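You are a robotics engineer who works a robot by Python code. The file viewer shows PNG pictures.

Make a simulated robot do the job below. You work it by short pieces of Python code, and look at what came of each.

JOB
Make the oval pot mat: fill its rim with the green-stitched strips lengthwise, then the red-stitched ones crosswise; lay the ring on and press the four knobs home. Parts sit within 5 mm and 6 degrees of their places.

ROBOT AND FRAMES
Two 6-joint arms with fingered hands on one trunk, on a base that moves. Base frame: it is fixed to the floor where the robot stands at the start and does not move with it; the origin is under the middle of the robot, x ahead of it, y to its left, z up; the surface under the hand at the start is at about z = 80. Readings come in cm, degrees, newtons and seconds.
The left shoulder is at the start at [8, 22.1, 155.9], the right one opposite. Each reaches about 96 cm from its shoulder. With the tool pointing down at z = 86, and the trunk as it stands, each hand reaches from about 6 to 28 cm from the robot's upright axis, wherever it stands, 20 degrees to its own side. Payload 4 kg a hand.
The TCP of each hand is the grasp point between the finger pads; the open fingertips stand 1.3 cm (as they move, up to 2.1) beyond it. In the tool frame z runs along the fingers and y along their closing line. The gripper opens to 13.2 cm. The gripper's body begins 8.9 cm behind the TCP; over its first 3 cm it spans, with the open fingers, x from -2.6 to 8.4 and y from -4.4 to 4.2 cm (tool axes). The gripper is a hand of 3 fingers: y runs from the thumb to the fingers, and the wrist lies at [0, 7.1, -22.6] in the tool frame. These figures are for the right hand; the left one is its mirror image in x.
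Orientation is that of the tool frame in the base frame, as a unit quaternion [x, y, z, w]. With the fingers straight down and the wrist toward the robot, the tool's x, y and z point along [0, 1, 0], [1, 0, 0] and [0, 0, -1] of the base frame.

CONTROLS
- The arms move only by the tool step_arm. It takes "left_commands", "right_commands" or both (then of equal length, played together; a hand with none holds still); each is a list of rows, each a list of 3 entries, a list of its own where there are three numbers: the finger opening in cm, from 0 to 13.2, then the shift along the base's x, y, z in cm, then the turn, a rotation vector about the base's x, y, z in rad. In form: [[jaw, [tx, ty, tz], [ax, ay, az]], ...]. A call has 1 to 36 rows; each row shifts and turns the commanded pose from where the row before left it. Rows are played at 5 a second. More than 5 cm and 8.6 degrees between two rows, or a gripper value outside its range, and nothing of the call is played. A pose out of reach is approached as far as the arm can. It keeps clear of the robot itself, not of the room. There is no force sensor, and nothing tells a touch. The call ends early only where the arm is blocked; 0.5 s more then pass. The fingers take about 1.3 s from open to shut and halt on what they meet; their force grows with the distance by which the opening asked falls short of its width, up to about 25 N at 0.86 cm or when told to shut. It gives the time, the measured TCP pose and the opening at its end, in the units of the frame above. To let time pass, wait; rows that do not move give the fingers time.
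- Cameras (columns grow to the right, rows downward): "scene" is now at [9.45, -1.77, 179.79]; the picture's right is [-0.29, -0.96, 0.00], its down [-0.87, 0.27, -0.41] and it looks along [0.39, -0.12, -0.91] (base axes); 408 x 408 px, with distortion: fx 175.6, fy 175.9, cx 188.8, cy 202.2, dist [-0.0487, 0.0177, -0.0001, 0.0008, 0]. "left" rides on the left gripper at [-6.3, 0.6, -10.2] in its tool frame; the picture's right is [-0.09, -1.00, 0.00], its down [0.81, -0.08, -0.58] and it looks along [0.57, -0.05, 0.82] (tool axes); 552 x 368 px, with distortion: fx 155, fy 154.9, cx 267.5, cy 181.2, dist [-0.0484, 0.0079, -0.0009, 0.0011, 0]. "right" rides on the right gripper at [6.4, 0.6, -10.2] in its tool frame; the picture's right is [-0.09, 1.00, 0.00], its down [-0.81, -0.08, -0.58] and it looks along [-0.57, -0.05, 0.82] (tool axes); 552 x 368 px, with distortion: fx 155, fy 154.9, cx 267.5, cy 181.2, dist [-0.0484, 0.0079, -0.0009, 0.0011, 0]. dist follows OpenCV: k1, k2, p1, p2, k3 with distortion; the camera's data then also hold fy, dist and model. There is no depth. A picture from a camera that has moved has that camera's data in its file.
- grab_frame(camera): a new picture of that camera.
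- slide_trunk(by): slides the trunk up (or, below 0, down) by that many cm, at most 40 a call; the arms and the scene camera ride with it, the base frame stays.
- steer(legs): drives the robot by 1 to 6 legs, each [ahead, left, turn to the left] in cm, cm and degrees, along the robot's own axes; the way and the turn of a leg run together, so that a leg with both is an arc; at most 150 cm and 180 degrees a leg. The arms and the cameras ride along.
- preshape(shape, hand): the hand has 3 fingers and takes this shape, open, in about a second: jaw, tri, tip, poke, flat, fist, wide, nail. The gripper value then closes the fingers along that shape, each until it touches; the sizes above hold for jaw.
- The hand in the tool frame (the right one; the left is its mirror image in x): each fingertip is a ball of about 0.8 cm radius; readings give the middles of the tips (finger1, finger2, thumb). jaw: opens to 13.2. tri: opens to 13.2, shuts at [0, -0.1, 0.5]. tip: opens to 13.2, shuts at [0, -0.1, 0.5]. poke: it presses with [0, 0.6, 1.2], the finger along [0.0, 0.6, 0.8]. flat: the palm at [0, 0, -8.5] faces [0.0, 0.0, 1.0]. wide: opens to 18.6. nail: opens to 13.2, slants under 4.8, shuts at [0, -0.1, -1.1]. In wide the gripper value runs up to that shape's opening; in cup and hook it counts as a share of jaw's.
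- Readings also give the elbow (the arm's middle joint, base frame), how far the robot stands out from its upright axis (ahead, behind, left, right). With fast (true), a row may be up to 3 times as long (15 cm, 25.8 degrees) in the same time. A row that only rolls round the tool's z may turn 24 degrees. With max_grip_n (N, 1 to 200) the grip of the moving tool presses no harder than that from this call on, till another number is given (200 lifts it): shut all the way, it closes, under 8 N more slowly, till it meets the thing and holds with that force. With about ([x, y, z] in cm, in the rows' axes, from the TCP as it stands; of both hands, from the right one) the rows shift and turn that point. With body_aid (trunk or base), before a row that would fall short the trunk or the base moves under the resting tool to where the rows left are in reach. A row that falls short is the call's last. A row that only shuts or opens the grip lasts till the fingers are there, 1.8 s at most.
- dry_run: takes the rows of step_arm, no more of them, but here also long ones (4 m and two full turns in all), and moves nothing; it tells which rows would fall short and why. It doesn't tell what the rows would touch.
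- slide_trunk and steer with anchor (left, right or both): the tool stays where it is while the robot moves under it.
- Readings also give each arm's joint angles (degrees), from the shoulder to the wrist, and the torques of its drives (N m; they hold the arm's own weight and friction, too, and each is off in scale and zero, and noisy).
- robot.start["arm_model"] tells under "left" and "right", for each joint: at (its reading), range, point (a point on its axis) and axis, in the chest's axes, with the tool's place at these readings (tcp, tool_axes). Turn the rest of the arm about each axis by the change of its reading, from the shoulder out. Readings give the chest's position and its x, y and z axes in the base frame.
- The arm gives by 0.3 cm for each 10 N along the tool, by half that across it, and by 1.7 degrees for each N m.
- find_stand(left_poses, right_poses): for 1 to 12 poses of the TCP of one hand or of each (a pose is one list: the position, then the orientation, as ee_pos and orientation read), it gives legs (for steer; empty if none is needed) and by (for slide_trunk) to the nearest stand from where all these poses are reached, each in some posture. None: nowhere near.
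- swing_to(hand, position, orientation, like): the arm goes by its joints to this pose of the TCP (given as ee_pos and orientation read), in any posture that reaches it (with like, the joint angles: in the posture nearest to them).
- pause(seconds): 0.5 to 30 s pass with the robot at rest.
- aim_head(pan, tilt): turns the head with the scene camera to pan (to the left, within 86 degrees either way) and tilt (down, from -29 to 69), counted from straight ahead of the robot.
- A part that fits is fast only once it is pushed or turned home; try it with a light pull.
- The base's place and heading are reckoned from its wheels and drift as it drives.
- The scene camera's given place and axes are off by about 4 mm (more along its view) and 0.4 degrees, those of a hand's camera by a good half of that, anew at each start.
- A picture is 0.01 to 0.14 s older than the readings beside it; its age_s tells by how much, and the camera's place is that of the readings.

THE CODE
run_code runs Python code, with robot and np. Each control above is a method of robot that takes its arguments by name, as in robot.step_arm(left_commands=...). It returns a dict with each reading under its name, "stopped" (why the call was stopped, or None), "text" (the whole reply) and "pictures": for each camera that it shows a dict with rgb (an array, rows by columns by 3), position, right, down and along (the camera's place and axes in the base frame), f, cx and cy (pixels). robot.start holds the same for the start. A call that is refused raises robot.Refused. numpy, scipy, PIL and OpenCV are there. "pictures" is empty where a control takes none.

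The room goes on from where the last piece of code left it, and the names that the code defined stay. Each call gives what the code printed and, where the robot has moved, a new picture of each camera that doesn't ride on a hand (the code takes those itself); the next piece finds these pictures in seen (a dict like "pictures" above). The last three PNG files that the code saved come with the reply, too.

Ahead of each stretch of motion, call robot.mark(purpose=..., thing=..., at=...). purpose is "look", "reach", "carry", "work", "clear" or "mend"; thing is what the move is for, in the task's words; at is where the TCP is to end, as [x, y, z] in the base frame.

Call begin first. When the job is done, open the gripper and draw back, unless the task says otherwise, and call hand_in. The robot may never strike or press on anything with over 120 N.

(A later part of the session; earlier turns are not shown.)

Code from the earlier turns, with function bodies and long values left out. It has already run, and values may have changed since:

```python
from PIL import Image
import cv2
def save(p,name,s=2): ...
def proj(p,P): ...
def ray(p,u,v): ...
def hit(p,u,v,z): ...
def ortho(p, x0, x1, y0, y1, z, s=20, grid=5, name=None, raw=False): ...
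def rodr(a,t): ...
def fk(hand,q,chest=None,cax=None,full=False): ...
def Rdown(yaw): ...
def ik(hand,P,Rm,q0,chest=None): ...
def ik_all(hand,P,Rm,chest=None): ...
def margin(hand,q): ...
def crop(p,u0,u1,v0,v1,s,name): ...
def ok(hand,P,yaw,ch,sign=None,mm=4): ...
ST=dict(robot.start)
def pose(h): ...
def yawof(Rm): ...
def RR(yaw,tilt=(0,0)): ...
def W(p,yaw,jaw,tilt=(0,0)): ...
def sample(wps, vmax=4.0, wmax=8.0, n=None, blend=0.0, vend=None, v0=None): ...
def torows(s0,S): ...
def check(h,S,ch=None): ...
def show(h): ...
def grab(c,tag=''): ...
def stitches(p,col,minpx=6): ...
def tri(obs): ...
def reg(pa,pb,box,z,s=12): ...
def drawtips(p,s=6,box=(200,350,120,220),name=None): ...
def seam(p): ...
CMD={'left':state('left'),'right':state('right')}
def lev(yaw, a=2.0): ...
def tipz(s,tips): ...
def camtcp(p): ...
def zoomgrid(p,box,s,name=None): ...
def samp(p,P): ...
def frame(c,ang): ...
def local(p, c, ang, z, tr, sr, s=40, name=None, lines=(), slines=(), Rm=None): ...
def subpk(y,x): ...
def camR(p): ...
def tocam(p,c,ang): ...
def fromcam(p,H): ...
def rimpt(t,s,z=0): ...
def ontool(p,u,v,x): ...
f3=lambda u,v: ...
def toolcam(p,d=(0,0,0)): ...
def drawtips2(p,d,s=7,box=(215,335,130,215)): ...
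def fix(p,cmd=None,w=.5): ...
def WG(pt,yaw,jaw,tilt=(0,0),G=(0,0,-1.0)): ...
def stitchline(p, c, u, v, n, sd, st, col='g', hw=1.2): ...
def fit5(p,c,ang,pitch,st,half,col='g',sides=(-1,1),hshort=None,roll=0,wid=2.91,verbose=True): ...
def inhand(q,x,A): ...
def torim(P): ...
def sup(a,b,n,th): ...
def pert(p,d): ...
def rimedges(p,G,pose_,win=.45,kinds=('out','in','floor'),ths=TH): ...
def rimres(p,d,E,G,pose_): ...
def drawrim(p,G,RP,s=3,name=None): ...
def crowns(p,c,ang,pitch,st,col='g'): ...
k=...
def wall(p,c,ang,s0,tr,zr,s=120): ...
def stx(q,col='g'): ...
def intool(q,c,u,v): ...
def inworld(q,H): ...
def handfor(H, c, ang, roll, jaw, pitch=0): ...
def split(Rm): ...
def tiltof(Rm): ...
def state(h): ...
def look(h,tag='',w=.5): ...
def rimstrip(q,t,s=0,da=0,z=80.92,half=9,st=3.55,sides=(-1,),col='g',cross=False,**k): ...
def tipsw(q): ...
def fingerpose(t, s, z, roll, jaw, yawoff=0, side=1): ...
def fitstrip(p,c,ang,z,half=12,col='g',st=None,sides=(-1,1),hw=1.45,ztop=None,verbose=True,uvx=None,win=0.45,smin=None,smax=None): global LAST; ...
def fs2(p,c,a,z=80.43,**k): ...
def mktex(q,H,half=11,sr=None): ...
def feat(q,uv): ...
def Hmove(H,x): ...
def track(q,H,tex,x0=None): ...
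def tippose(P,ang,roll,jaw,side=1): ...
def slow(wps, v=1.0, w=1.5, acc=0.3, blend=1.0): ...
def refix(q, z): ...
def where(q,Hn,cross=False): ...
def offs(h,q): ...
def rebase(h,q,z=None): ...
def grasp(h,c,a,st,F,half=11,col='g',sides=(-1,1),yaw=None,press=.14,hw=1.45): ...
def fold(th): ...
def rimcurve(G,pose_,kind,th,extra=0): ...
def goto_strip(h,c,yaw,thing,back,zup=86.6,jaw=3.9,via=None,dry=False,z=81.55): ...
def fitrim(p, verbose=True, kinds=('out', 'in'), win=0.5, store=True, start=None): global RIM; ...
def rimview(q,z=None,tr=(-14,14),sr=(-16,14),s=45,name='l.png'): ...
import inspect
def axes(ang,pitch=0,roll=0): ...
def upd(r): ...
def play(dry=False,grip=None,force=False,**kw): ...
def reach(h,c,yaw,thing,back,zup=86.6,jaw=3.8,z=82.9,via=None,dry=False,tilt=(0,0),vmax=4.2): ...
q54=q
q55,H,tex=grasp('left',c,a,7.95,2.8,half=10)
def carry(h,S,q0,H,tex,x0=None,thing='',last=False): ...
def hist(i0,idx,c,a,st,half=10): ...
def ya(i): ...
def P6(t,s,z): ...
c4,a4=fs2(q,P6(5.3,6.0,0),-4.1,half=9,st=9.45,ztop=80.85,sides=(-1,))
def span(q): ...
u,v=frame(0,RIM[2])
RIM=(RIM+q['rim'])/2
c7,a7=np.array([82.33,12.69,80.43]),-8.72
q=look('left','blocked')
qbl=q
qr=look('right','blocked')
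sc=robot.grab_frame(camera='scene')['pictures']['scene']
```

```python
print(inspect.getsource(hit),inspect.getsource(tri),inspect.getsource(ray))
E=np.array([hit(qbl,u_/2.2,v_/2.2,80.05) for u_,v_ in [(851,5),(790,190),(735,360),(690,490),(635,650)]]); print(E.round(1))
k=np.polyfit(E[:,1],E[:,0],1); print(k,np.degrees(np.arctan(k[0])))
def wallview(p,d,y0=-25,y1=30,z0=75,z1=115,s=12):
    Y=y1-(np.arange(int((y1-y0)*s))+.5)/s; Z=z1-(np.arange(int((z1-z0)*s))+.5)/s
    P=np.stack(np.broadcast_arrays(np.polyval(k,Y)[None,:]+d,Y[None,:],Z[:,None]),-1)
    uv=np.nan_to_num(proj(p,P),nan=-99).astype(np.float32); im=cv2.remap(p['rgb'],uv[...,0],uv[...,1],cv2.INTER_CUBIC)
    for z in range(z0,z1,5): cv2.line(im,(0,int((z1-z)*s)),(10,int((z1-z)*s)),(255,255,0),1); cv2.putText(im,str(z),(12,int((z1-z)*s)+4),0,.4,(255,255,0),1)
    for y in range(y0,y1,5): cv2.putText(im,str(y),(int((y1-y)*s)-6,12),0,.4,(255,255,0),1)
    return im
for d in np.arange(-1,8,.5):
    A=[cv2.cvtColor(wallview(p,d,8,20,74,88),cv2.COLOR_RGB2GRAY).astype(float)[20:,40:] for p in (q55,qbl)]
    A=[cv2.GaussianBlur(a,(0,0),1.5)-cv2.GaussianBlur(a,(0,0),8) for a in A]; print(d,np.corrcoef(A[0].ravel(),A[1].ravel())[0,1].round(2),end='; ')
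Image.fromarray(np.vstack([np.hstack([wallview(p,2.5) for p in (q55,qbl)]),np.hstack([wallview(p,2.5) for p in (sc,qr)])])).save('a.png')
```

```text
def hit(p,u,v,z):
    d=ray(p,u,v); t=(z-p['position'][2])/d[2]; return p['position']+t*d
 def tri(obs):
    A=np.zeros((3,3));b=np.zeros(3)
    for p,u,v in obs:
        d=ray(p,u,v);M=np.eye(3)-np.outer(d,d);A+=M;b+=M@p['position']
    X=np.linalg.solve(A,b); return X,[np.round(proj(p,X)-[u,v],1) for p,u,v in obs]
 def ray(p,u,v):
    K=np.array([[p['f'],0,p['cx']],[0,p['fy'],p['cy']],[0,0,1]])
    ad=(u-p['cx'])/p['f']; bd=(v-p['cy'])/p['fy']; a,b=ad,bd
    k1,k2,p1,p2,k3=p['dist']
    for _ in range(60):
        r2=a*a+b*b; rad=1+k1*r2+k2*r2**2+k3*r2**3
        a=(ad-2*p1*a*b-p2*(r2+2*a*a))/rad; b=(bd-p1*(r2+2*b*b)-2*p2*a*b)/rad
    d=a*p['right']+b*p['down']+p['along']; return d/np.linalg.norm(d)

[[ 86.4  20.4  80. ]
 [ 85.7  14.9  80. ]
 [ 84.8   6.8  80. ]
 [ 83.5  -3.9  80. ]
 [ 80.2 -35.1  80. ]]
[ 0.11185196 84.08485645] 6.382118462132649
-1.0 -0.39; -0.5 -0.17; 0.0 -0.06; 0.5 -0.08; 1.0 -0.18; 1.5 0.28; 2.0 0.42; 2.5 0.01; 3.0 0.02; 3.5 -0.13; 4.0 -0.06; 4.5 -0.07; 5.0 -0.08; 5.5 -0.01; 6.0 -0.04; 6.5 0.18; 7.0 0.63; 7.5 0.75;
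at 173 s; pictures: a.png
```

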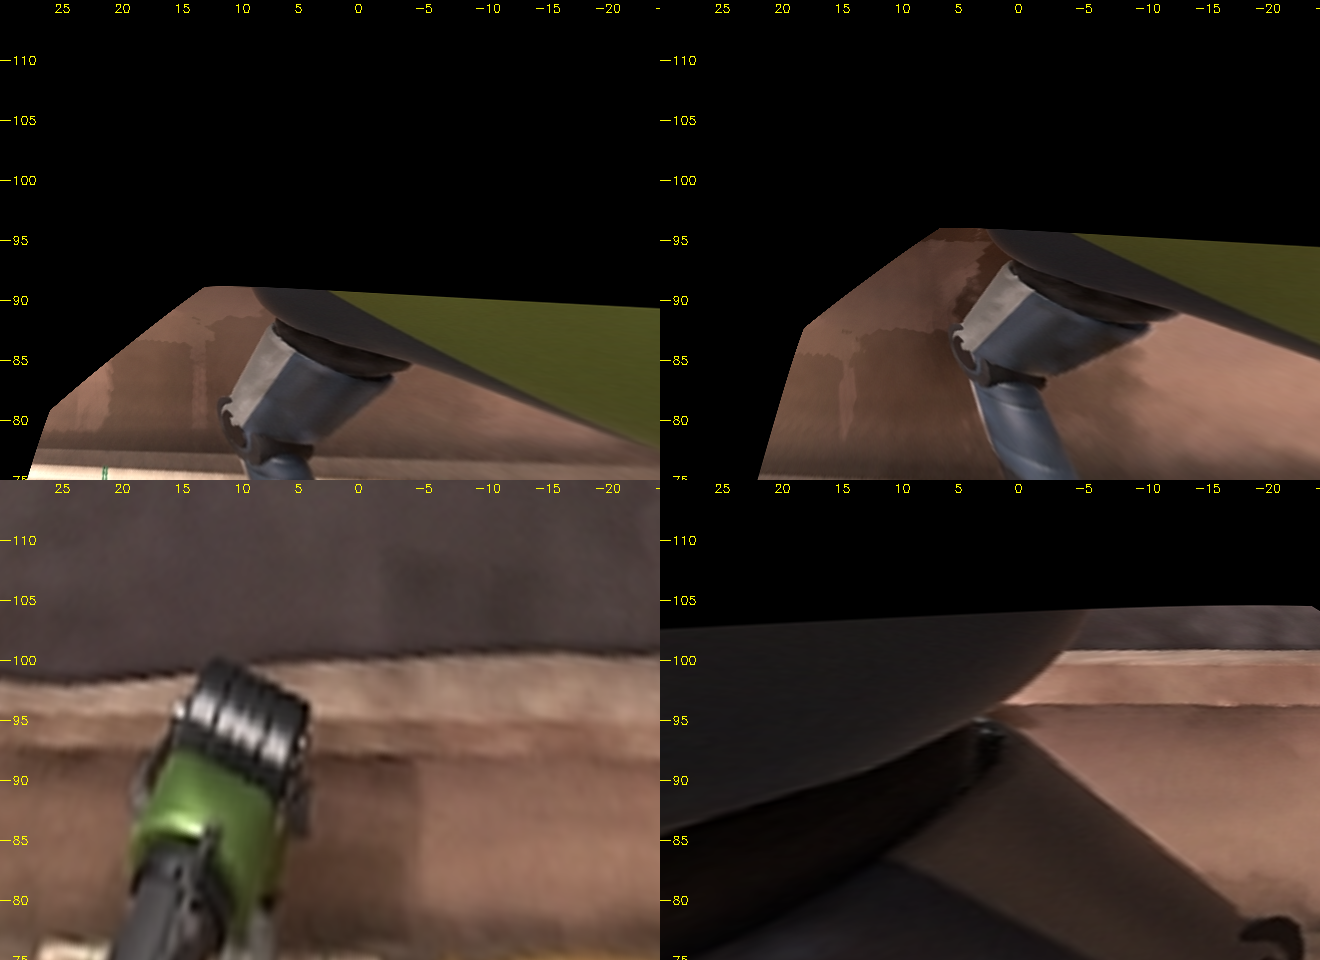

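```python
for d in np.arange(.4,3,.2):
    A=[cv2.cvtColor(wallview(p,d,11,19,81,88,20),cv2.COLOR_RGB2GRAY).astype(float)[20:,40:] for p in (q54,qbl)]
    A=[cv2.GaussianBlur(a,(0,0),1.5)-cv2.GaussianBlur(a,(0,0),10) for a in A]; print(round(d,1),np.corrcoef(A[0].ravel(),A[1].ravel())[0,1].round(2),end='; ')
print()
def toolview(p,x=0,s=40,yr=(-11,11),zr=(-13,3)):
    P0,Rm=p['tcp']; Y=yr[0]+(np.arange(int((yr[1]-yr[0])*s))+.5)/s; Z=zr[0]+(np.arange(int((zr[1]-zr[0])*s))+.5)/s
    L=np.stack(np.broadcast_arrays(x+0*Y[None,:],Y[None,:],Z[:,None]),-1); uv=np.nan_to_num(proj(p,P0+L@Rm.T),nan=-99).astype(np.float32)
    im=cv2.remap(p['rgb'],uv[...,0],uv[...,1],cv2.INTER_CUBIC)
    for y in range(yr[0],yr[1]): cv2.line(im,(int((y-yr[0])*s),0),(int((y-yr[0])*s),im.shape[0]),(0,120,120),1); cv2.putText(im,str(y),(int((y-yr[0])*s)+2,12),0,.4,(255,255,0),1)
    for z in range(zr[0],zr[1]): cv2.line(im,(0,int((z-zr[0])*s)),(im.shape[1],int((z-zr[0])*s)),(0,120,120),1); cv2.putText(im,str(z),(2,int((z-zr[0])*s)-2),0,.4,(255,255,0),1)
    return im
Image.fromarray(np.vstack([toolview(qbl,-.6,zr=(-10,3)),toolview(qr,.6,zr=(-10,3))])).save('a.png')
s0=robot.start['pictures']['scene']; crop(dict(s0),150,408,60,330,4,'s.png')
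crop(sc,230,408,0,260,4,'r.png')
```

```text
0.4 0.2; 0.6 0.23; 0.8 0.23; 1.0 0.19; 1.2 0.13; 1.4 0.08; 1.6 0.03; 1.8 -0.01; 2.0 -0.05; 2.2 -0.08; 2.4 -0.09; 2.6 -0.09; 2.8 -0.09;
at 173 s; pictures: a.png, s.png, r.png
```

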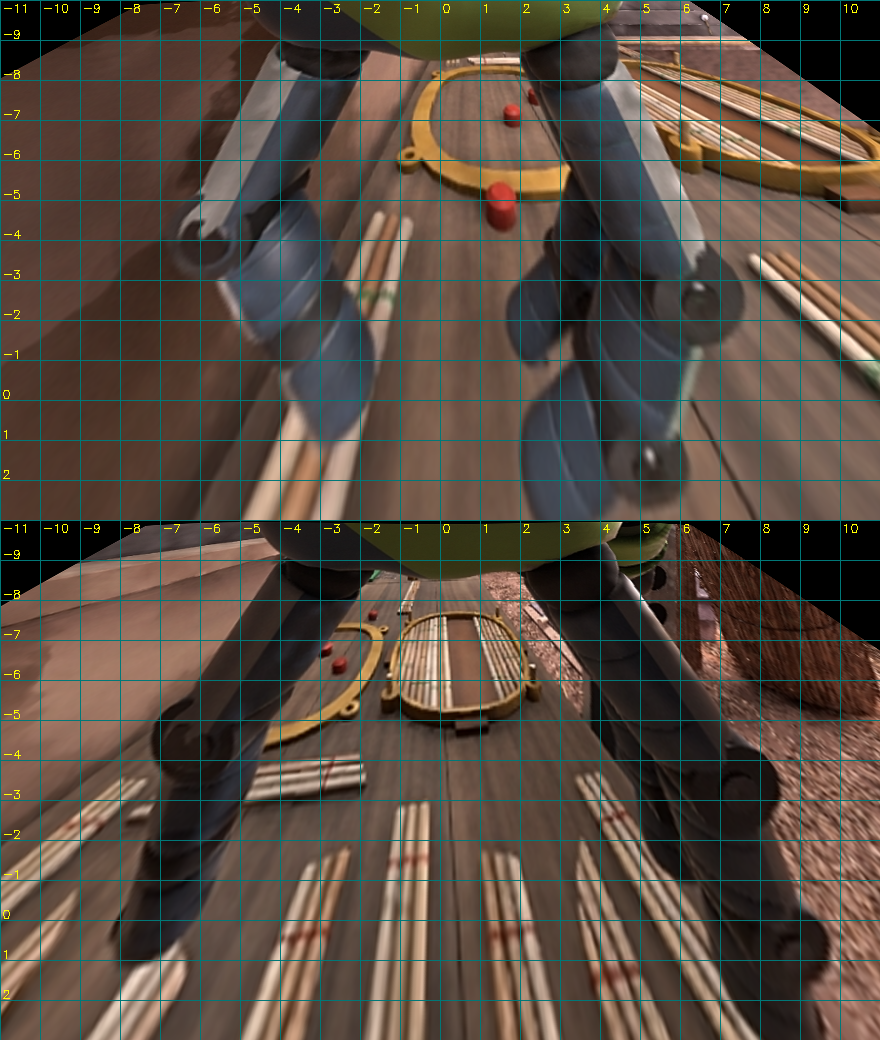

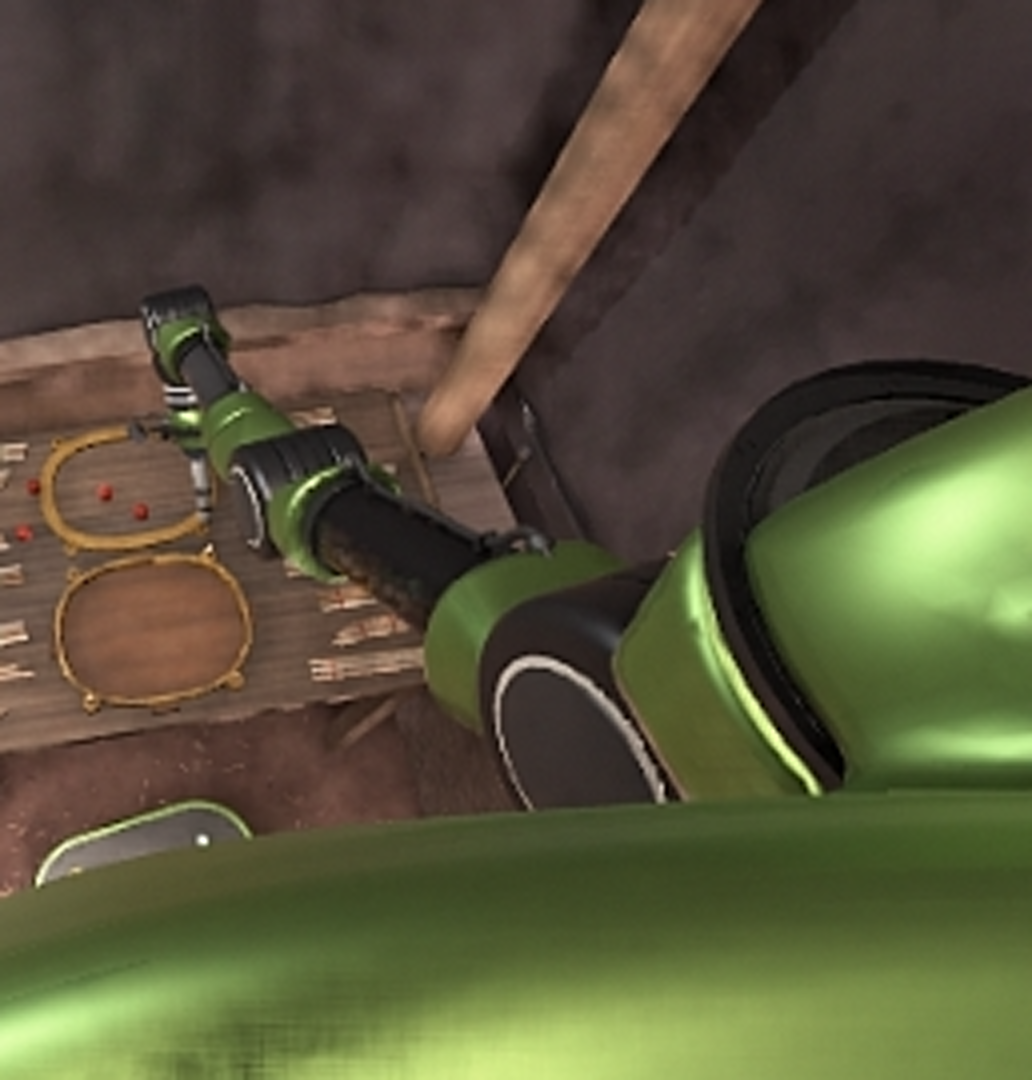

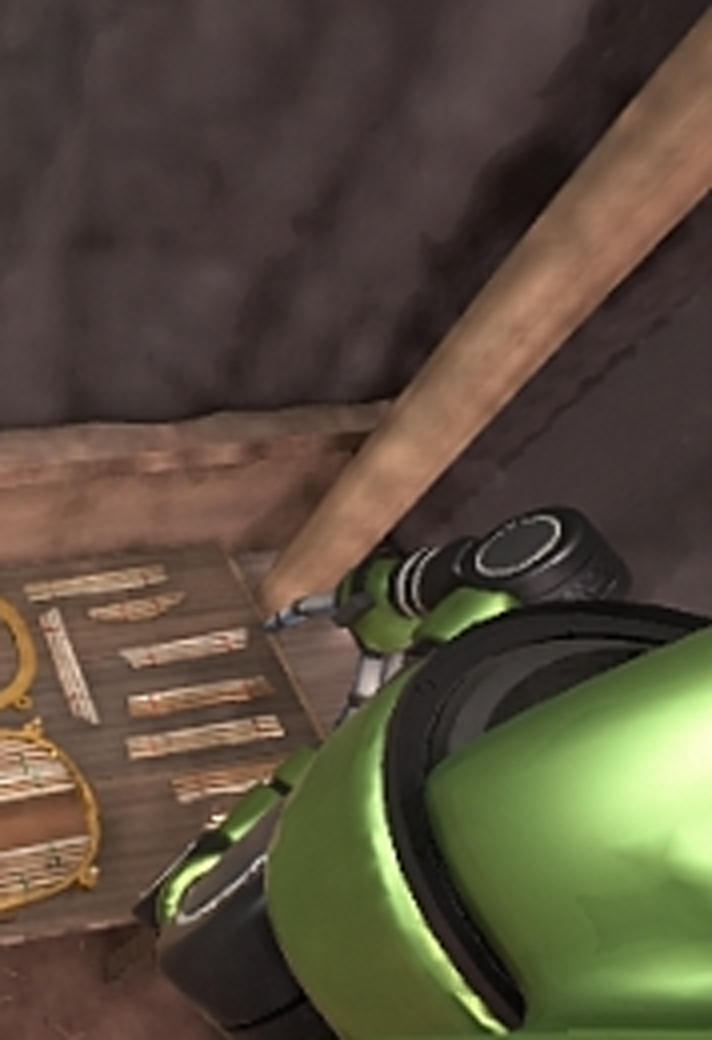

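```python
rows=[]
for d in (0.8,1.4,2.0):
    rows.append(np.hstack([np.clip((wallview(p,d,8,23,78,93,28).astype(float)-50)*2.2,0,255).astype(np.uint8) for p in (q54,q55,qbl)]))
Image.fromarray(np.vstack(rows)).save('a.png')
```

```text
at 173 s; pictures: a.png
```

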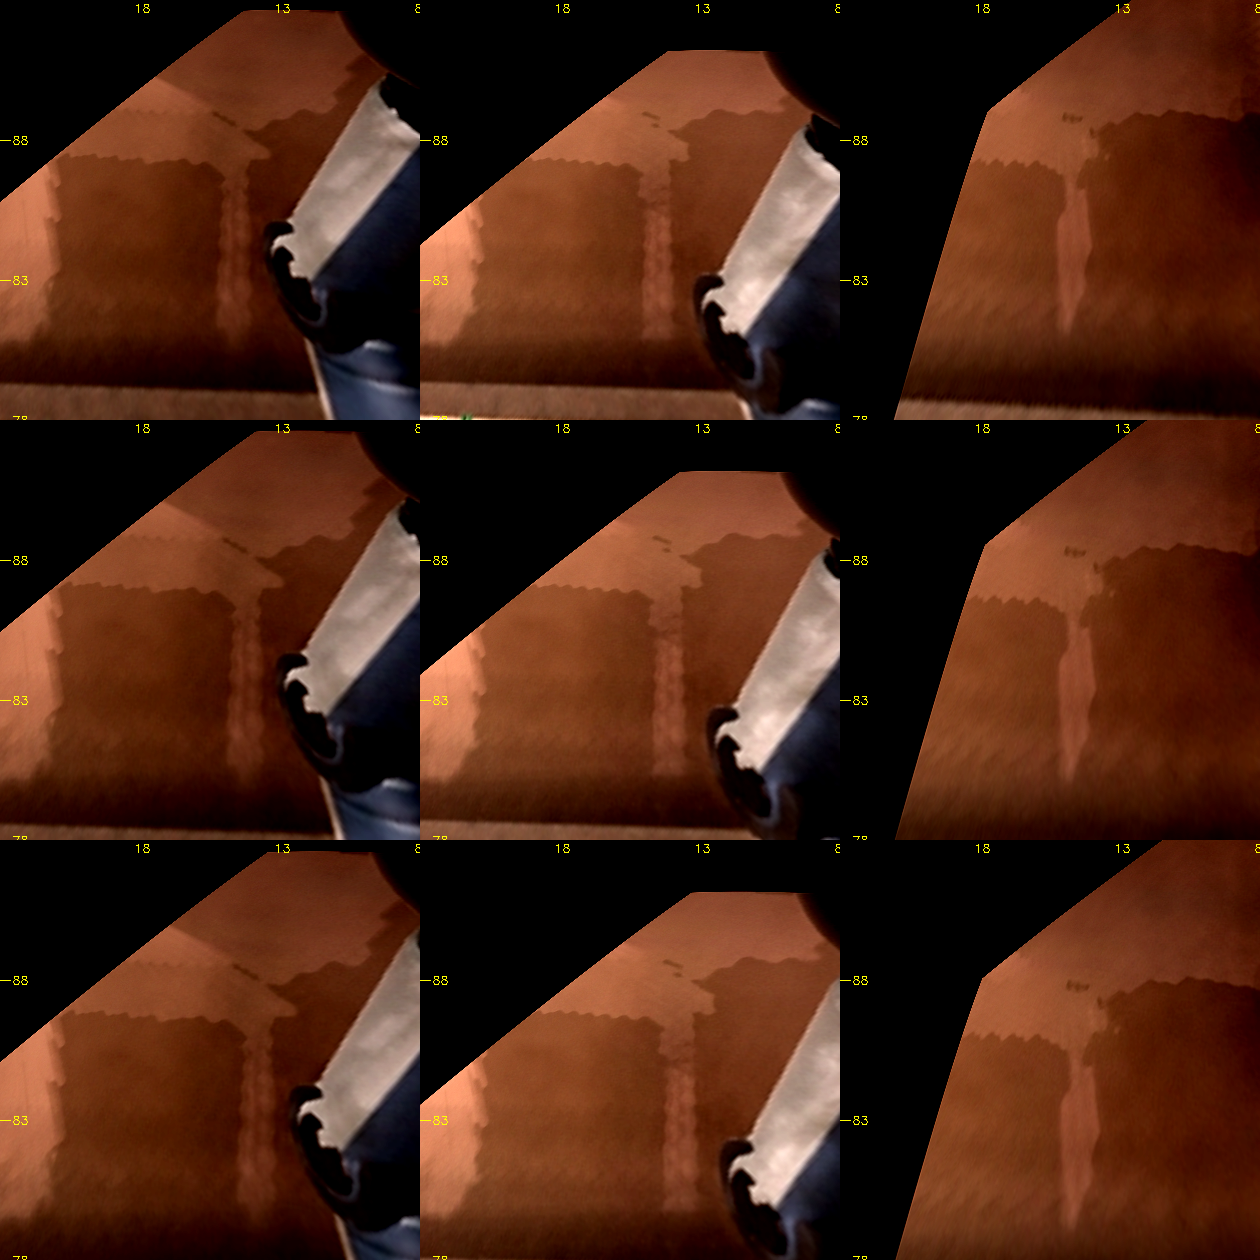

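```python
def wallx(y): return 84.8+.112*y
c7,a7=fs2(qbl,c7,a7,half=10,st=9.18,ztop=80.85,sides=(-1,1)); u7,v7=frame(0,a7)
rebase('left',qbl)
g=W(np.array([c7[0],c7[1],82.7])+(2.55-6.88)*u7,a7-180,12); print(g, 'thumb edge',g[0]+7.8,'wall',wallx(12.3))
m=g.copy(); m[2]=84.3; m[0]-=.25
S=sample([CMD['left'],m,g],vmax=1.6,blend=.8); S[:,6]=np.minimum(12,3.7+2.1*np.arange(1,len(S)+1)); print(S.round(2)); assert check('left',S)
robot.mark(purpose='reach',thing='third near green strip',at=[float(x) for x in g[:3]])
play(left=S)
q=look('left','g7'); c7,a7=fs2(q,c7,a7,half=10,st=9.18,ztop=80.85); print(intool(q,c7,*frame(0,a7))[0]); print(tipsw(q).round(2))
Image.fromarray(cv2.resize(q['rgb'],None,fx=2,fy=2,interpolation=cv2.INTER_CUBIC)).save('a.png')
```

```text
c [82.46 13.87 80.43] ang -8.71 w 2.93 n 30 27 mad 0.006 stitch [-8.14   nan] dt -0.00 ds 1.04
[  78.18118457   14.52588729   82.7        -188.71134874    0.
    0.           12.        ] thumb edge 85.98118457483086 wall 86.1776
[[  77.23   10.41   86.03 -188.73    0.15    0.15    5.8 ]
 [  77.46   11.75   85.47 -188.73    0.1     0.1     7.9 ]
 [  77.69   13.09   84.9  -188.72    0.05    0.05   10.  ]
 [  77.93   14.35   84.19 -188.71    0.01    0.01   12.  ]
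 [  78.11   14.53   83.14 -188.71    0.      0.     12.  ]
 [  78.18   14.53   82.7  -188.71    0.      0.     12.  ]]
left margin 7 elbow min 54 q5 -59..-54 q6 -165..-161 maxstep 2
left pos [78.07 14.6  82.69] yaw -188.76 tilt [0.19 1.37] w 12.1 tips [[-1.15, 6.85, 0.49], [1.17, 6.84, 0.54], [0.02, -6.9, 0.44]] q [-21.4, 39.1, 0.0, 54.4, -9.5, -55.9, -164.7] chest [7.07, 15.73, 134.05] t 174.8 stopped None
   err [-0.11  0.07 -0.01 -0.05  0.19  1.37] tq [0.06, 16.86, 0.95, 9.61, -0.39, 0.63, -0.13]
meas-cmd [-0.02 -0.01  0.05] yaw -0.06 tilt [0.15 1.37]
c [82.3  12.65 80.43] ang -8.80 w 2.97 n 39 39 mad 0.005 stitch [-9.26  9.03] dt -0.00 ds -0.12
[ 1.21573437 -4.42382355  2.18925505]
[[71.57 16.7  82.4 ]
 [71.22 14.41 82.35]
 [84.97 13.45 82.12]]
at 175 s; pictures: scene, a.png
```

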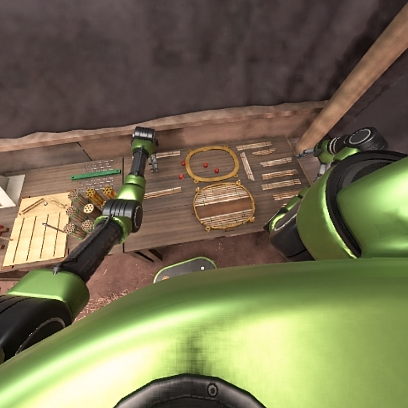

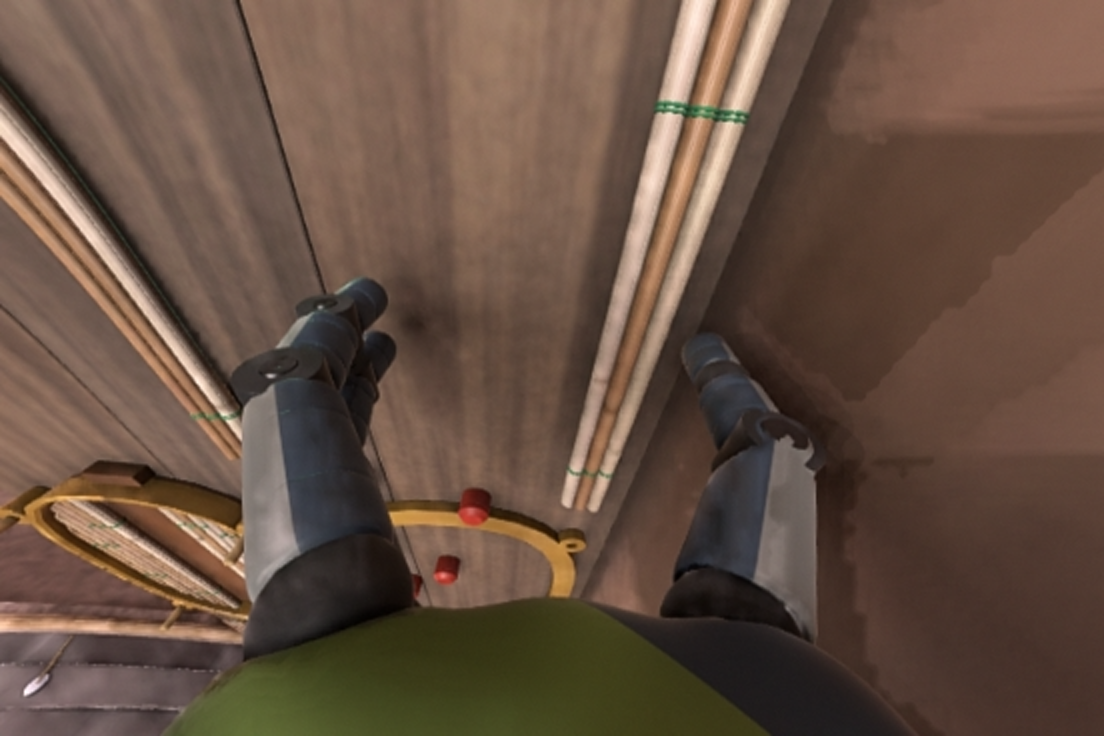

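```python
u7,v7=frame(0,a7)
a0=CMD['left'].copy(); s1=a0.copy(); s1[:3]+=-1.2*v7-.1*u7+[0,0,-.45]; s2=s1.copy(); s2[2]-=.6
S=sample([a0,s1,s2],vmax=.9,blend=.2)
n=5; cl=np.array([s2]*n); cl[:,6]=np.linspace(12,3.7,n+1)[1:]; cl[:,:3]+=np.outer(np.linspace(0,1,n+1)[1:],-.8*u7+[0,0,-.05])
S=np.vstack([S,cl]); print(S.round(2)); assert check('left',S)
robot.mark(purpose='reach',thing='third near green strip',at=[float(x) for x in S[-1,:3]])
play(left=S,grip=3.0)
q=look('left','g7'); print(tipsw(q).round(2))
c7,a7=fs2(q,CMD['left'][:3]-.35*u7,a7,half=10,st=9.18,ztop=80.85); print(intool(q,c7,*frame(0,a7))[0])
Image.fromarray(cv2.resize(q['rgb'],None,fx=2,fy=2,interpolation=cv2.INTER_CUBIC)).save('a.png')
```

```text
[[  78.11   14.22   82.58 -188.71    0.      0.     12.  ]
 [  77.95   13.55   82.33 -188.71    0.      0.     12.  ]
 [  77.9    13.36   81.87 -188.71    0.      0.     12.  ]
 [  77.9    13.36   81.65 -188.71    0.      0.     12.  ]
 [  77.74   13.38   81.64 -188.71    0.      0.     10.34]
 [  77.58   13.4    81.63 -188.71    0.      0.      8.68]
 [  77.42   13.43   81.62 -188.71    0.      0.      7.02]
 [  77.27   13.45   81.61 -188.71    0.      0.      5.36]
 [  77.11   13.48   81.6  -188.71    0.      0.      3.7 ]]
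left margin 8 elbow min 51 q5 -54..-52 q6 -164..-162 maxstep 1
left pos [77.1  13.46 81.62] yaw -188.76 tilt [0.26 1.28] w 4.02 tips [[-1.25, 2.79, 0.47], [1.21, 2.65, 0.5], [-0.04, -2.87, 0.38]] q [-22.8, 37.8, 0.0, 54.8, -10.6, -55.1, -162.8] chest [7.04, 15.73, 134.05] t 177.3 stopped None
   err [-0.01 -0.02  0.02 -0.05  0.26  1.28] tq [0.01, 16.63, 0.37, 9.76, -0.43, 0.58, -0.14]
meas-cmd [-0.03 -0.06 -0.08] yaw 0.0 tilt [0.18 1.27]
[[74.51 15.11 81.15]
 [74.28 12.66 81.12]
 [79.93 13.06 81.11]]
c [77.08 13.4  80.43] ang -10.27 w 2.77 n 15 25 mad 0.093 stitch [-9.15  9.16] dt 0.05 ds 0.00
[ 0.05031175 -0.01670046  1.12768831]
at 177 s; pictures: scene, a.png
```

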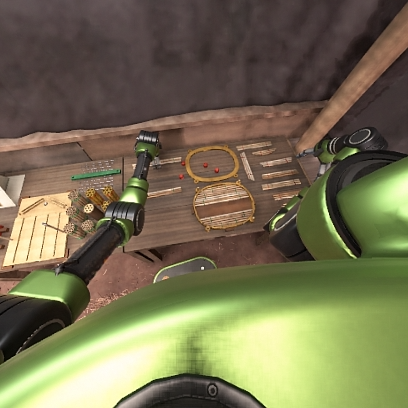

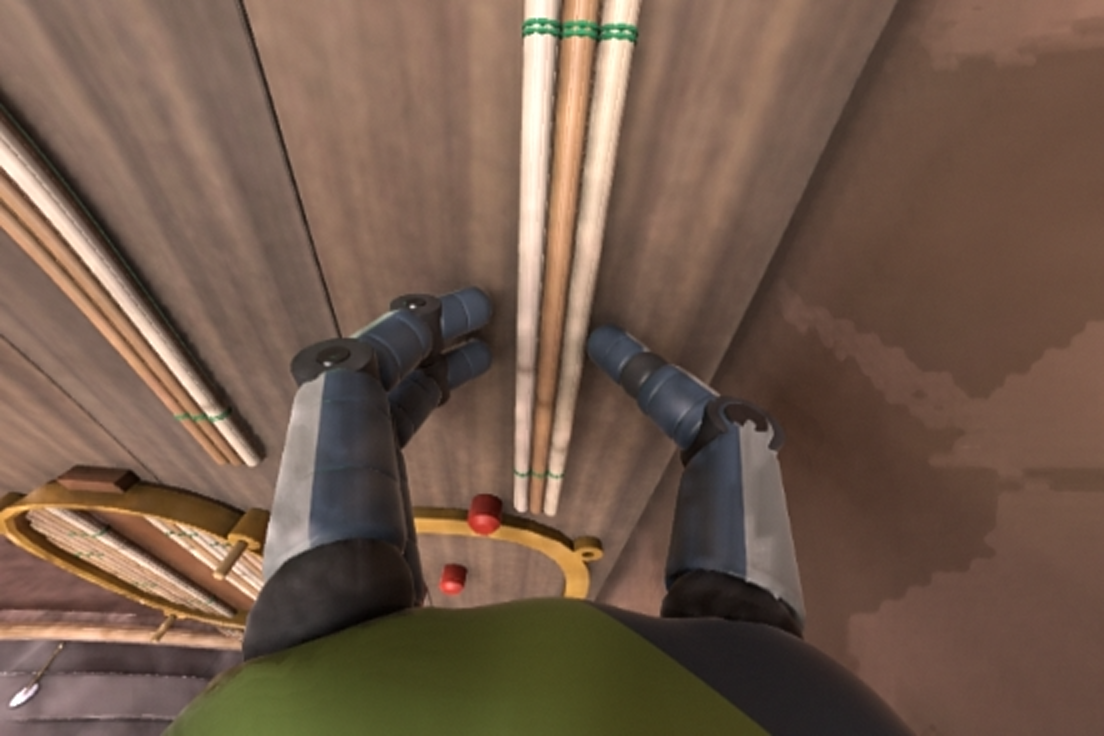

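```python
for a_ in (-6,):
    c7,a7=fs2(q,np.array([77.5,13.4]),a_,half=10,st=9.18,ztop=80.85); c7,a7=fs2(q,c7,a7,half=10,st=9.18,ztop=80.85)
print(intool(q,c7,*frame(0,a7))[0])
rebase('left',q); CMD['left'][4:6]=split(q['tcp'][1])[1]
c4,a4=fs2(q,c4,a4,half=11,st=9.45,ztop=80.85,sides=(1,))
ortho(q,54,88,-12,22,80.6,30,2,'a.png')
```

```text
c [77.54 13.33 80.43] ang -6.34 w 2.90 n 38 35 mad 0.007 stitch [-9.16  9.16] dt 0.00 ds 0.00
c [77.54 13.33 80.43] ang -6.34 w 2.90 n 38 35 mad 0.007 stitch [-9.16  9.16] dt 0.00 ds -0.00
[ 0.05475595 -0.48560372  1.11723429]
c [58.48 18.79 80.43] ang -4.38 w 2.90 n 0 14 mad 0.010 stitch [-9.45   nan] dt 0.01 ds 0.00
at 177 s; pictures: a.png
```

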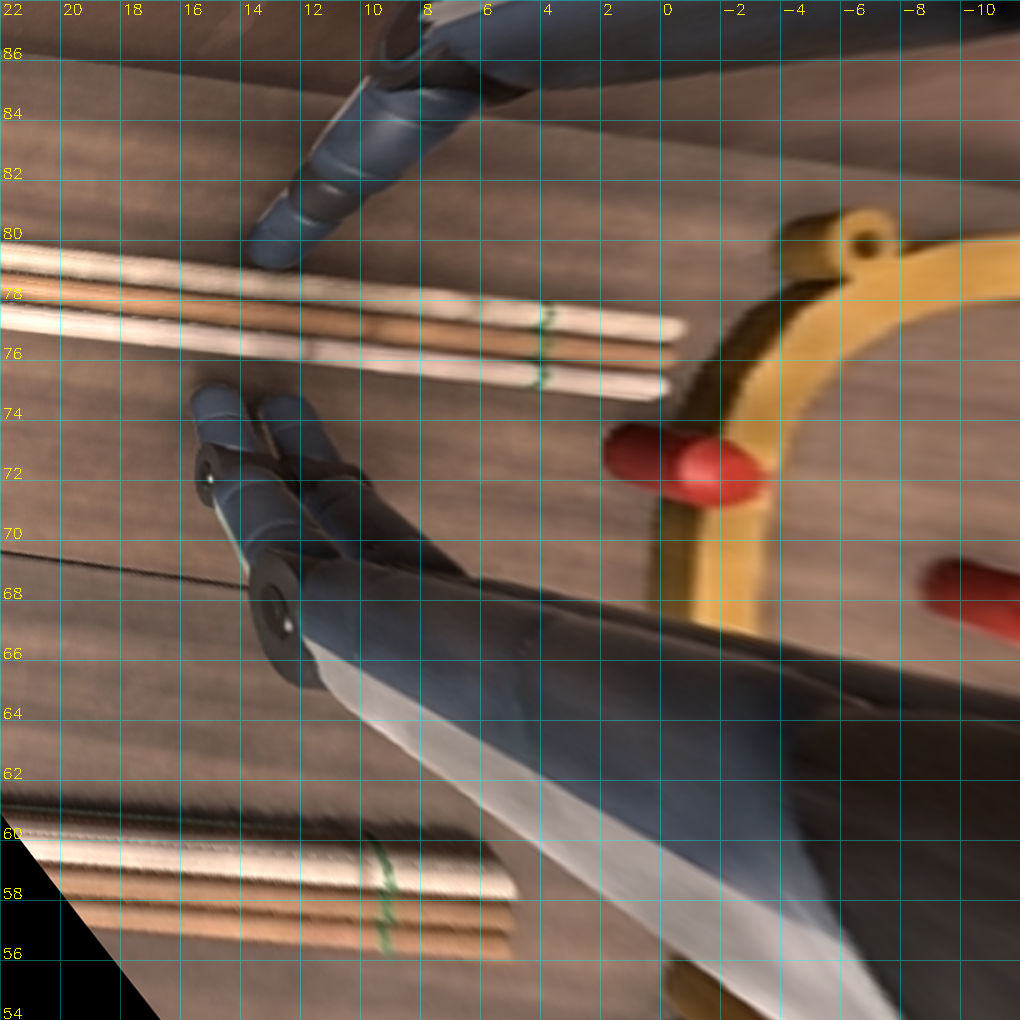

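```python
c4,a4=np.array([58.97,18.7,80.43]),-4.27; u4,v4=frame(0,a4)
robot.mark(purpose='reach',thing='third near green strip',at=[float(c7[0]),float(c7[1]),81.35])
g=W([c7[0]-.03,c7[1],81.33],a7-180,3.7); cl=g.copy(); cl[6]=2.4; m=g.copy(); m[2]=81.5
play(left=np.array([m,g,cl]),grip=2.8)
qa=refix(look('left','grip'),81.45); cc,aa=fs2(qa,c7,a7,half=10,st=9.18,ztop=80.85); H=intool(qa,cc,*frame(0,aa)); tex=mktex(qa,H,10); print(H[0],span(qa))
rebase('left',qa,z=81.33)
e=CMD['left'].copy(); e[2]+=.1; w1=e.copy(); w1[:3]+=[-.5,1.2,.55]; w2=e.copy(); w2[:3]=[75.5,17,82.1]; w3=W([68,19.8,82.55],-185,2.4); 
w4=handfor(H,np.array([c4[0],c4[1],81.62])+.8*v4,a4,0,2.4)
S=np.vstack([e,slow([e,w1,w2,w3,w4],v=1.5,w=1.5,blend=1.5)]); print(len(S))
qb,xb=carry('left',S,qa,H,tex,thing='third near green strip'); print('span',span(qb))
cc,uu,vv=inworld(qb,Hmove(H,xb)); print('over G4: t',(cc-c4)@u4,'z',cc[2])
Image.fromarray(cv2.resize(qb['rgb'],None,fx=2,fy=2,interpolation=cv2.INTER_CUBIC)).save('a.png')
```

```text
left pos [77.66 13.32 81.56] yaw -186.16 tilt [-0.25 -0.07] w 2.83 tips [[-1.24, 2.21, 0.54], [1.25, 2.16, 0.49], [-0.02, -2.14, 0.36]] q [-23.1, 38.1, 0.0, 53.8, -13.2, -53.6, -158.8] chest [7.02, 15.73, 134.05] t 179.2 stopped None
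   err [ 0.15 -0.01  0.23  0.18 -0.25 -0.07] tq [-0.03, 14.7, 0.81, 8.67, -0.33, 0.34, -0.19]
meas-cmd [ 0.1  -0.13  0.18] yaw 0.16 tilt [-0.26 -0.07]
c [77.51 13.28 80.43] ang -6.04 w 2.91 n 32 34 mad 0.006 stitch [-9.18  9.18] dt -0.00 ds 0.00
[-0.0232001   0.04688669  1.01983263] 4.32
18
left margin 8 elbow min 52 q5 -72..-53 q6 -164..-159 maxstep 4
left pos [59.06 19.34 82.6 ] yaw -184.62 tilt [ 0. -0.] w 2.75 tips [[-1.24, 2.21, 0.54], [1.24, 2.13, 0.5], [-0.04, -2.11, 0.42]] q [-25.7, 6.2, 0.0, 103.8, -13.9, -72.3, -159.3] chest [6.97, 15.7, 134.06] t 183.7 stopped None
   err [-0.01 -0.14 -0.04 -0.21  0.26  0.07] tq [-0.45, 8.95, 0.5, 9.16, -0.31, 0.27, -0.12]
meas-cmd [ 0.01 -0.18 -0.02] yaw -0.23 tilt [0.17 0.09]
in hand: across 0.04 along 0.00 up -0.07 pitch 0.0 roll 2.5 turn 0.6  rms 0.040
span 4.28
over G4: t 0.04841076193002549 z 81.54474387558396
at 184 s; pictures: scene, a.png
```

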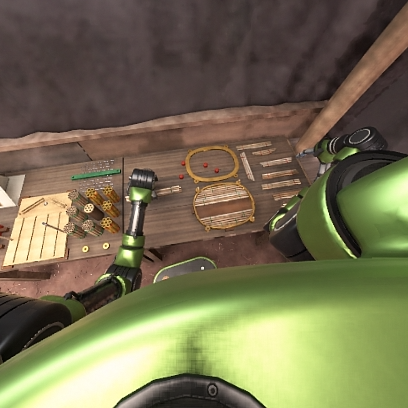

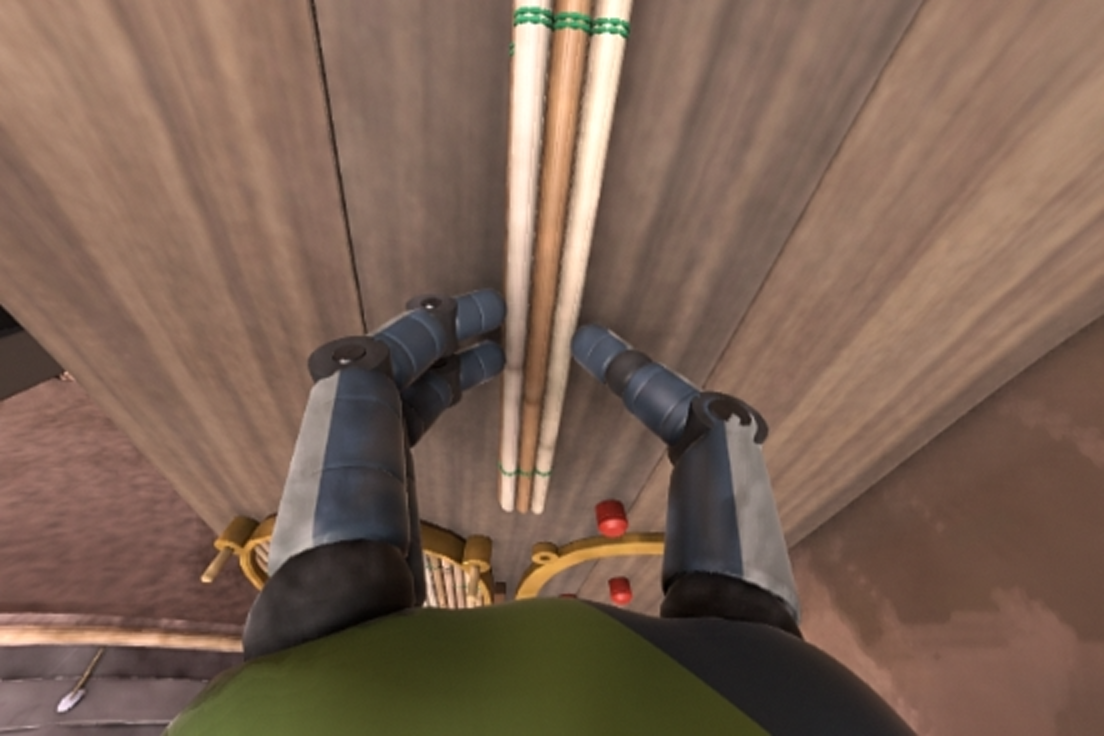

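```python
d=CMD['left'].copy(); d[0]-=.15; d1=d.copy(); d1[2]-=.3; d2=d.copy(); d2[2]-=.68
play(left=np.array([d1,d2]))
qc=look('left','deep'); xc=track(qc,H,tex,xb+[0,0,.5,0,0,0]); print('span',span(qc))
rebase('left',qc); Hd=Hmove(H,xc)
a0=CMD['left'].copy(); w0=a0.copy(); w0[2]+=1.7
w1=W([52,15,84.2],-185,2.4)
w2=handfor(Hd,rimpt(-1.0,13,83.7),RIM[2],-5,2.4); w3=handfor(Hd,rimpt(-2.5,0,83.3),RIM[2],-12,2.4)
S=slow([a0,w0,w1,w2,w3],v=2.6,w=3,blend=2.5); print(len(S)); print(S.round(1))
```

```text
left pos [58.83 19.51 81.91] yaw -184.62 tilt [0.01 0.16] w 2.8 tips [[-1.24, 2.21, 0.54], [1.24, 2.13, 0.5], [-0.04, -2.11, 0.42]] q [-25.7, 5.6, 0.0, 103.4, -14.0, -71.4, -159.0] chest [6.97, 15.7, 134.06] t 184.8 stopped None
   err [-0.09  0.03 -0.05 -0.21  0.26  0.24] tq [0.04, 8.67, 0.64, 9.52, -0.37, 0.34, -0.18]
meas-cmd [-0.08  0.02 -0.05] yaw -0.23 tilt [0.24 0.21]
in hand: across 0.00 along 0.00 up 0.49 pitch -0.1 roll 0.2 turn 0.9  rms 0.034
span 4.28
18
[[  58.9   19.5   82.7 -184.5   -0.1    0.1    2.4]
 [  58.1   19.    83.6 -184.6   -0.1    0.     2.4]
 [  56.2   17.8   83.9 -184.7   -0.1    0.     2.4]
 [  54.2   16.4   84.  -184.9   -0.     0.     2.4]
 [  52.3   14.9   84.2 -185.     0.     0.2    2.4]
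 [  50.7   12.9   84.2 -185.2    0.     0.7    2.4]
 [  49.5   10.8   84.2 -185.5    0.1    1.4    2.4]
 [  48.2    8.7   84.2 -185.8    0.1    2.2    2.4]
 [  46.9    6.6   84.2 -186.     0.2    2.9    2.4]
 [  45.6    4.5   84.2 -186.3    0.2    3.6    2.4]
 [  44.4    2.4   84.2 -186.5    0.3    4.4    2.4]
 [  43.4    0.1   84.2 -186.6    0.4    5.4    2.4]
 [  42.9   -2.3   84.1 -186.6    0.5    6.7    2.4]
 [  42.4   -4.7   84.  -186.6    0.6    8.     2.4]
 [  41.9   -7.2   83.9 -186.6    0.8    9.3    2.4]
 [  41.4   -9.3   83.9 -186.6    0.9   10.5    2.4]
 [  41.1  -10.8   83.8 -186.6    0.9   11.3    2.4]
 [  41.   -11.5   83.8 -186.6    1.    11.7    2.4]]
at 185 s; pictures: scene
```

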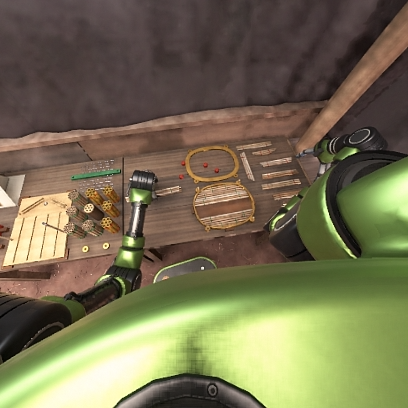

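```python
qe,xe=carry('left',S,qc,H,tex,x0=xc,thing='third near green strip'); print('span',span(qe))
qe=fitrim(qe,store=False); where(qe,Hmove(H,xe)); print(tipsw(qe).round(2))
rimview(qe,z=82.2)
```

```text
left margin 12 elbow min 77 q5 -89..-72 q6 -160..-126 maxstep 5
left pos [ 40.94 -11.59  83.68] yaw -186.27 tilt [ 0.87 11.41] w 2.75 tips [[-1.24, 2.21, 0.54], [1.24, 2.13, 0.5], [-0.04, -2.11, 0.42]] q [-64.2, 26.7, 0.0, 78.2, -23.6, -88.5, -124.9] chest [6.89, 15.51, 133.91] t 189.1 stopped None
   err [-0.02 -0.09 -0.13  0.35 -0.12 -0.26] tq [-0.14, 14.39, 0.93, 9.86, -0.55, 0.28, -0.09]
meas-cmd [-0.05 -0.11 -0.1 ] yaw 0.33 tilt [-0.17 -0.23]
in hand: across -0.01 along 0.02 up 0.45 pitch -0.3 roll -0.2 turn 0.9  rms 0.043
span 4.28
rim [ 43.33 -11.7   -5.52] moved [0.03 0.   0.04] cam dz, lean [ 0.02 -0.   -0.01] n 112 sd [0.05 0.08 0.33 0.02] mad 0.06
held part: t,s [-2.53 -0.05] z 83.22 turn 0.33 roll -11.3 pitch -0.3
[[ 38.81 -10.08  83.67]
 [ 38.63 -12.55  83.72]
 [ 42.91 -11.74  82.94]]
at 189 s; pictures: scene, l.png
```

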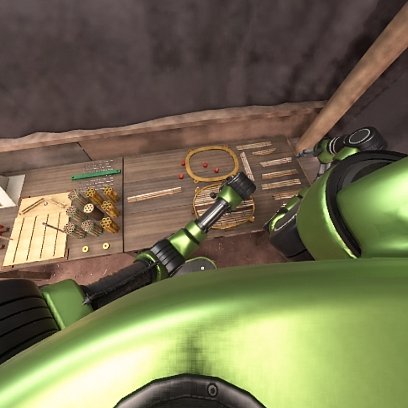

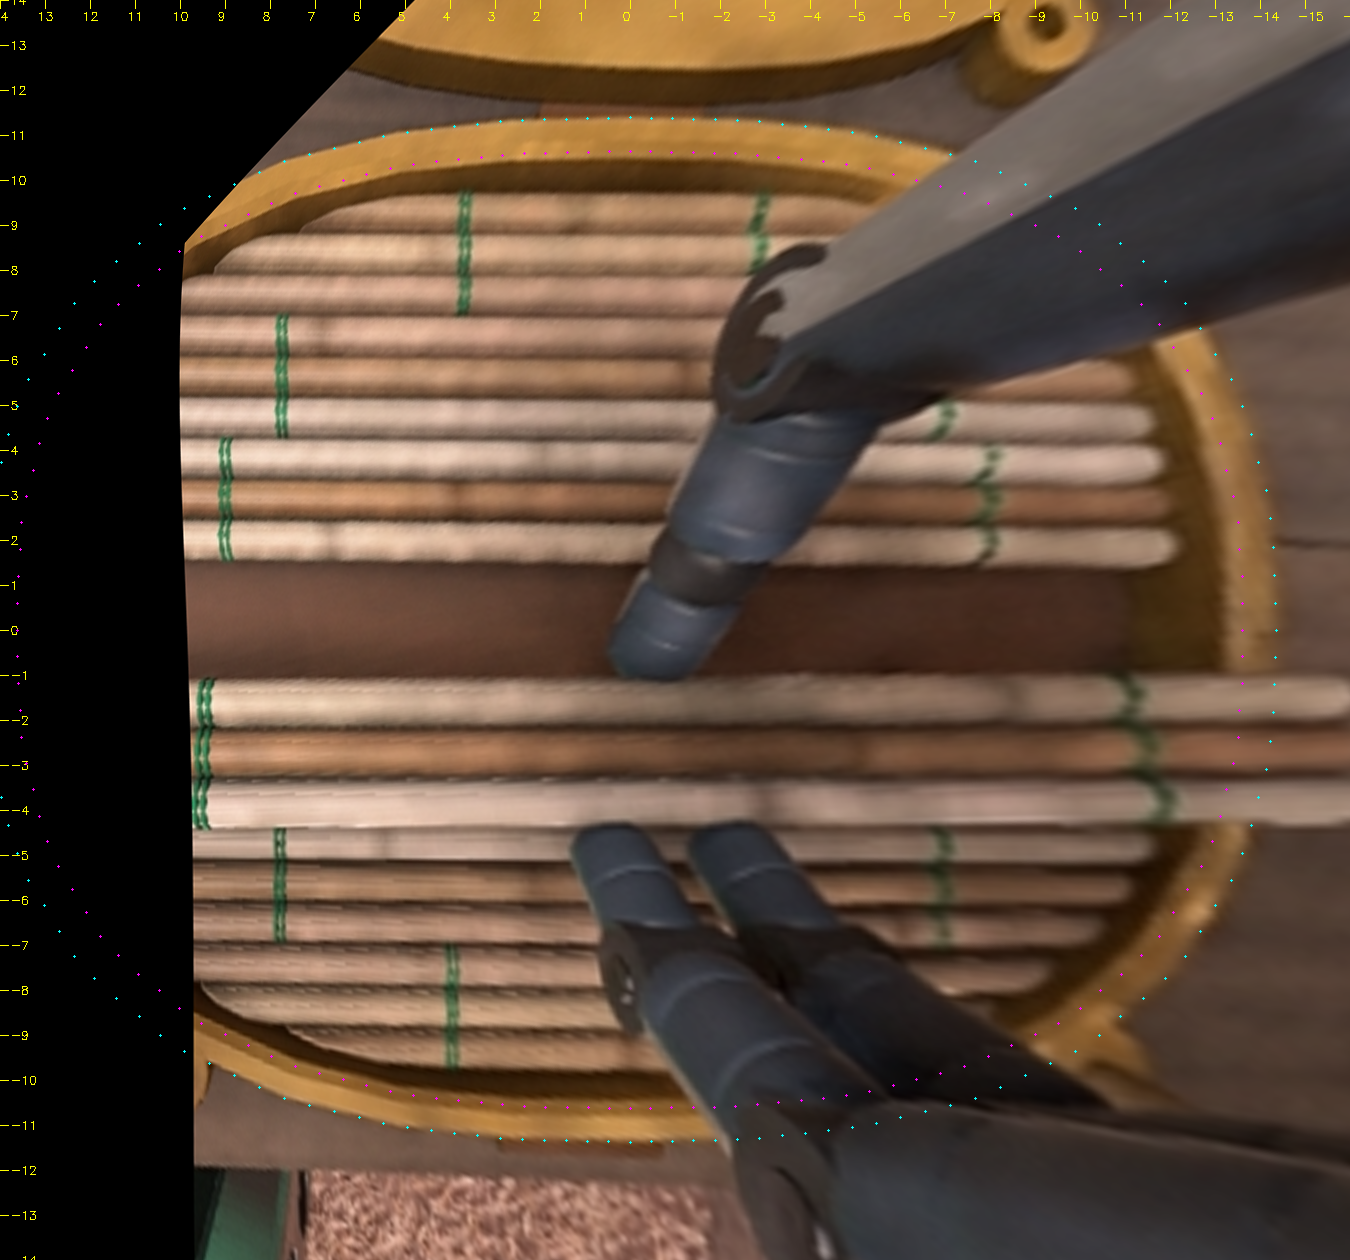

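```python
RIM=(RIM+qe['rim'])/2; rebase('left',qe); u,v=frame(0,RIM[2])
d=CMD['left'].copy(); d[2]-=(tipsw(qe)[2,2]-81.55); d[:3]+=.05*v; d[3]-=.3; d1=(d+CMD['left'])/2; d1[2]-=.15; o=d.copy(); o[6]=3.6
p2=fingerpose(-0.95,0,81.5,-12,3.6,side=-1)
S=np.vstack([d1,d,o,sample([o,p2],vmax=.7)]); print(S.round(2)); assert check('left',S)
robot.mark(purpose='carry',thing='third near green strip',at=[float(x) for x in p2[:3]])
play(left=S)
q=fitrim(look('left','g7'),store=False); print([ (torim(t),round(t[2],2)) for t in tipsw(q)])
rimstrip(q,-3.1,0,half=9,st=9.18,sides=(1,)); rimstrip(q,3.15,0,half=9,st=9.18,sides=(-1,))
rimview(q,z=80.95); qlast=q
```

```text
[[  40.94  -11.53   82.93 -186.58    0.88   11.53    2.4 ]
 [  40.94  -11.51   82.38 -186.73    0.88   11.53    2.4 ]
 [  40.94  -11.51   82.38 -186.73    0.88   11.53    3.6 ]
 [  40.74  -11.48   82.39 -186.51    0.93   11.61    3.6 ]
 [  40.31  -11.43   82.42 -186.04    1.04   11.77    3.6 ]
 [  39.98  -11.39   82.44 -185.68    1.13   11.89    3.6 ]
 [  39.84  -11.37   82.45 -185.54    1.16   11.94    3.6 ]]
left margin 27 elbow min 76 q5 -88..-86 q6 -125..-123 maxstep 1
left pos [ 39.9  -11.5   82.48] yaw -185.79 tilt [ 0.92 11.82] w 3.61 tips [[-1.18, 2.54, 0.52], [1.18, 2.45, 0.47], [-0.01, -2.7, 0.48]] q [-65.1, 25.7, 0.0, 77.7, -23.8, -88.0, -123.0] chest [6.9, 15.51, 133.91] t 191.6 stopped None
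   err [ 0.06 -0.13  0.03 -0.25 -0.24 -0.13] tq [-0.8, 12.76, 0.99, 8.64, -0.17, -0.29, -0.15]
meas-cmd [ 0.05 -0.12  0.09] yaw -0.22 tilt [-0.25 -0.11]
rim [ 43.34 -11.76  -5.52] moved [ 0.03 -0.05  0.01] cam dz, lean [-0.02  0.01  0.  ] n 105 sd [0.05 0.09 0.42 0.02] mad 0.07
[(array([-6.05,  1.13]), np.float64(82.48)), (array([-5.96, -1.23]), np.float64(82.53)), (array([-0.91, -0.06]), np.float64(81.45))]
c [ 40.1  -11.4   80.92] ang -5.67 w 2.90 n 0 32 mad 0.019 stitch [-9.18  9.18] dt -0.00 ds -0.00
   in rim: t,s [-3.23 -0.  ] turn -0.13
c [ 46.53 -12.02  80.92] ang -6.16 w 2.90 n 29 0 mad 0.009 stitch [-9.17  9.17] dt -0.00 ds 0.00
   in rim: t,s [ 3.23 -0.  ] turn -0.62
at 192 s; pictures: scene, l.png
```

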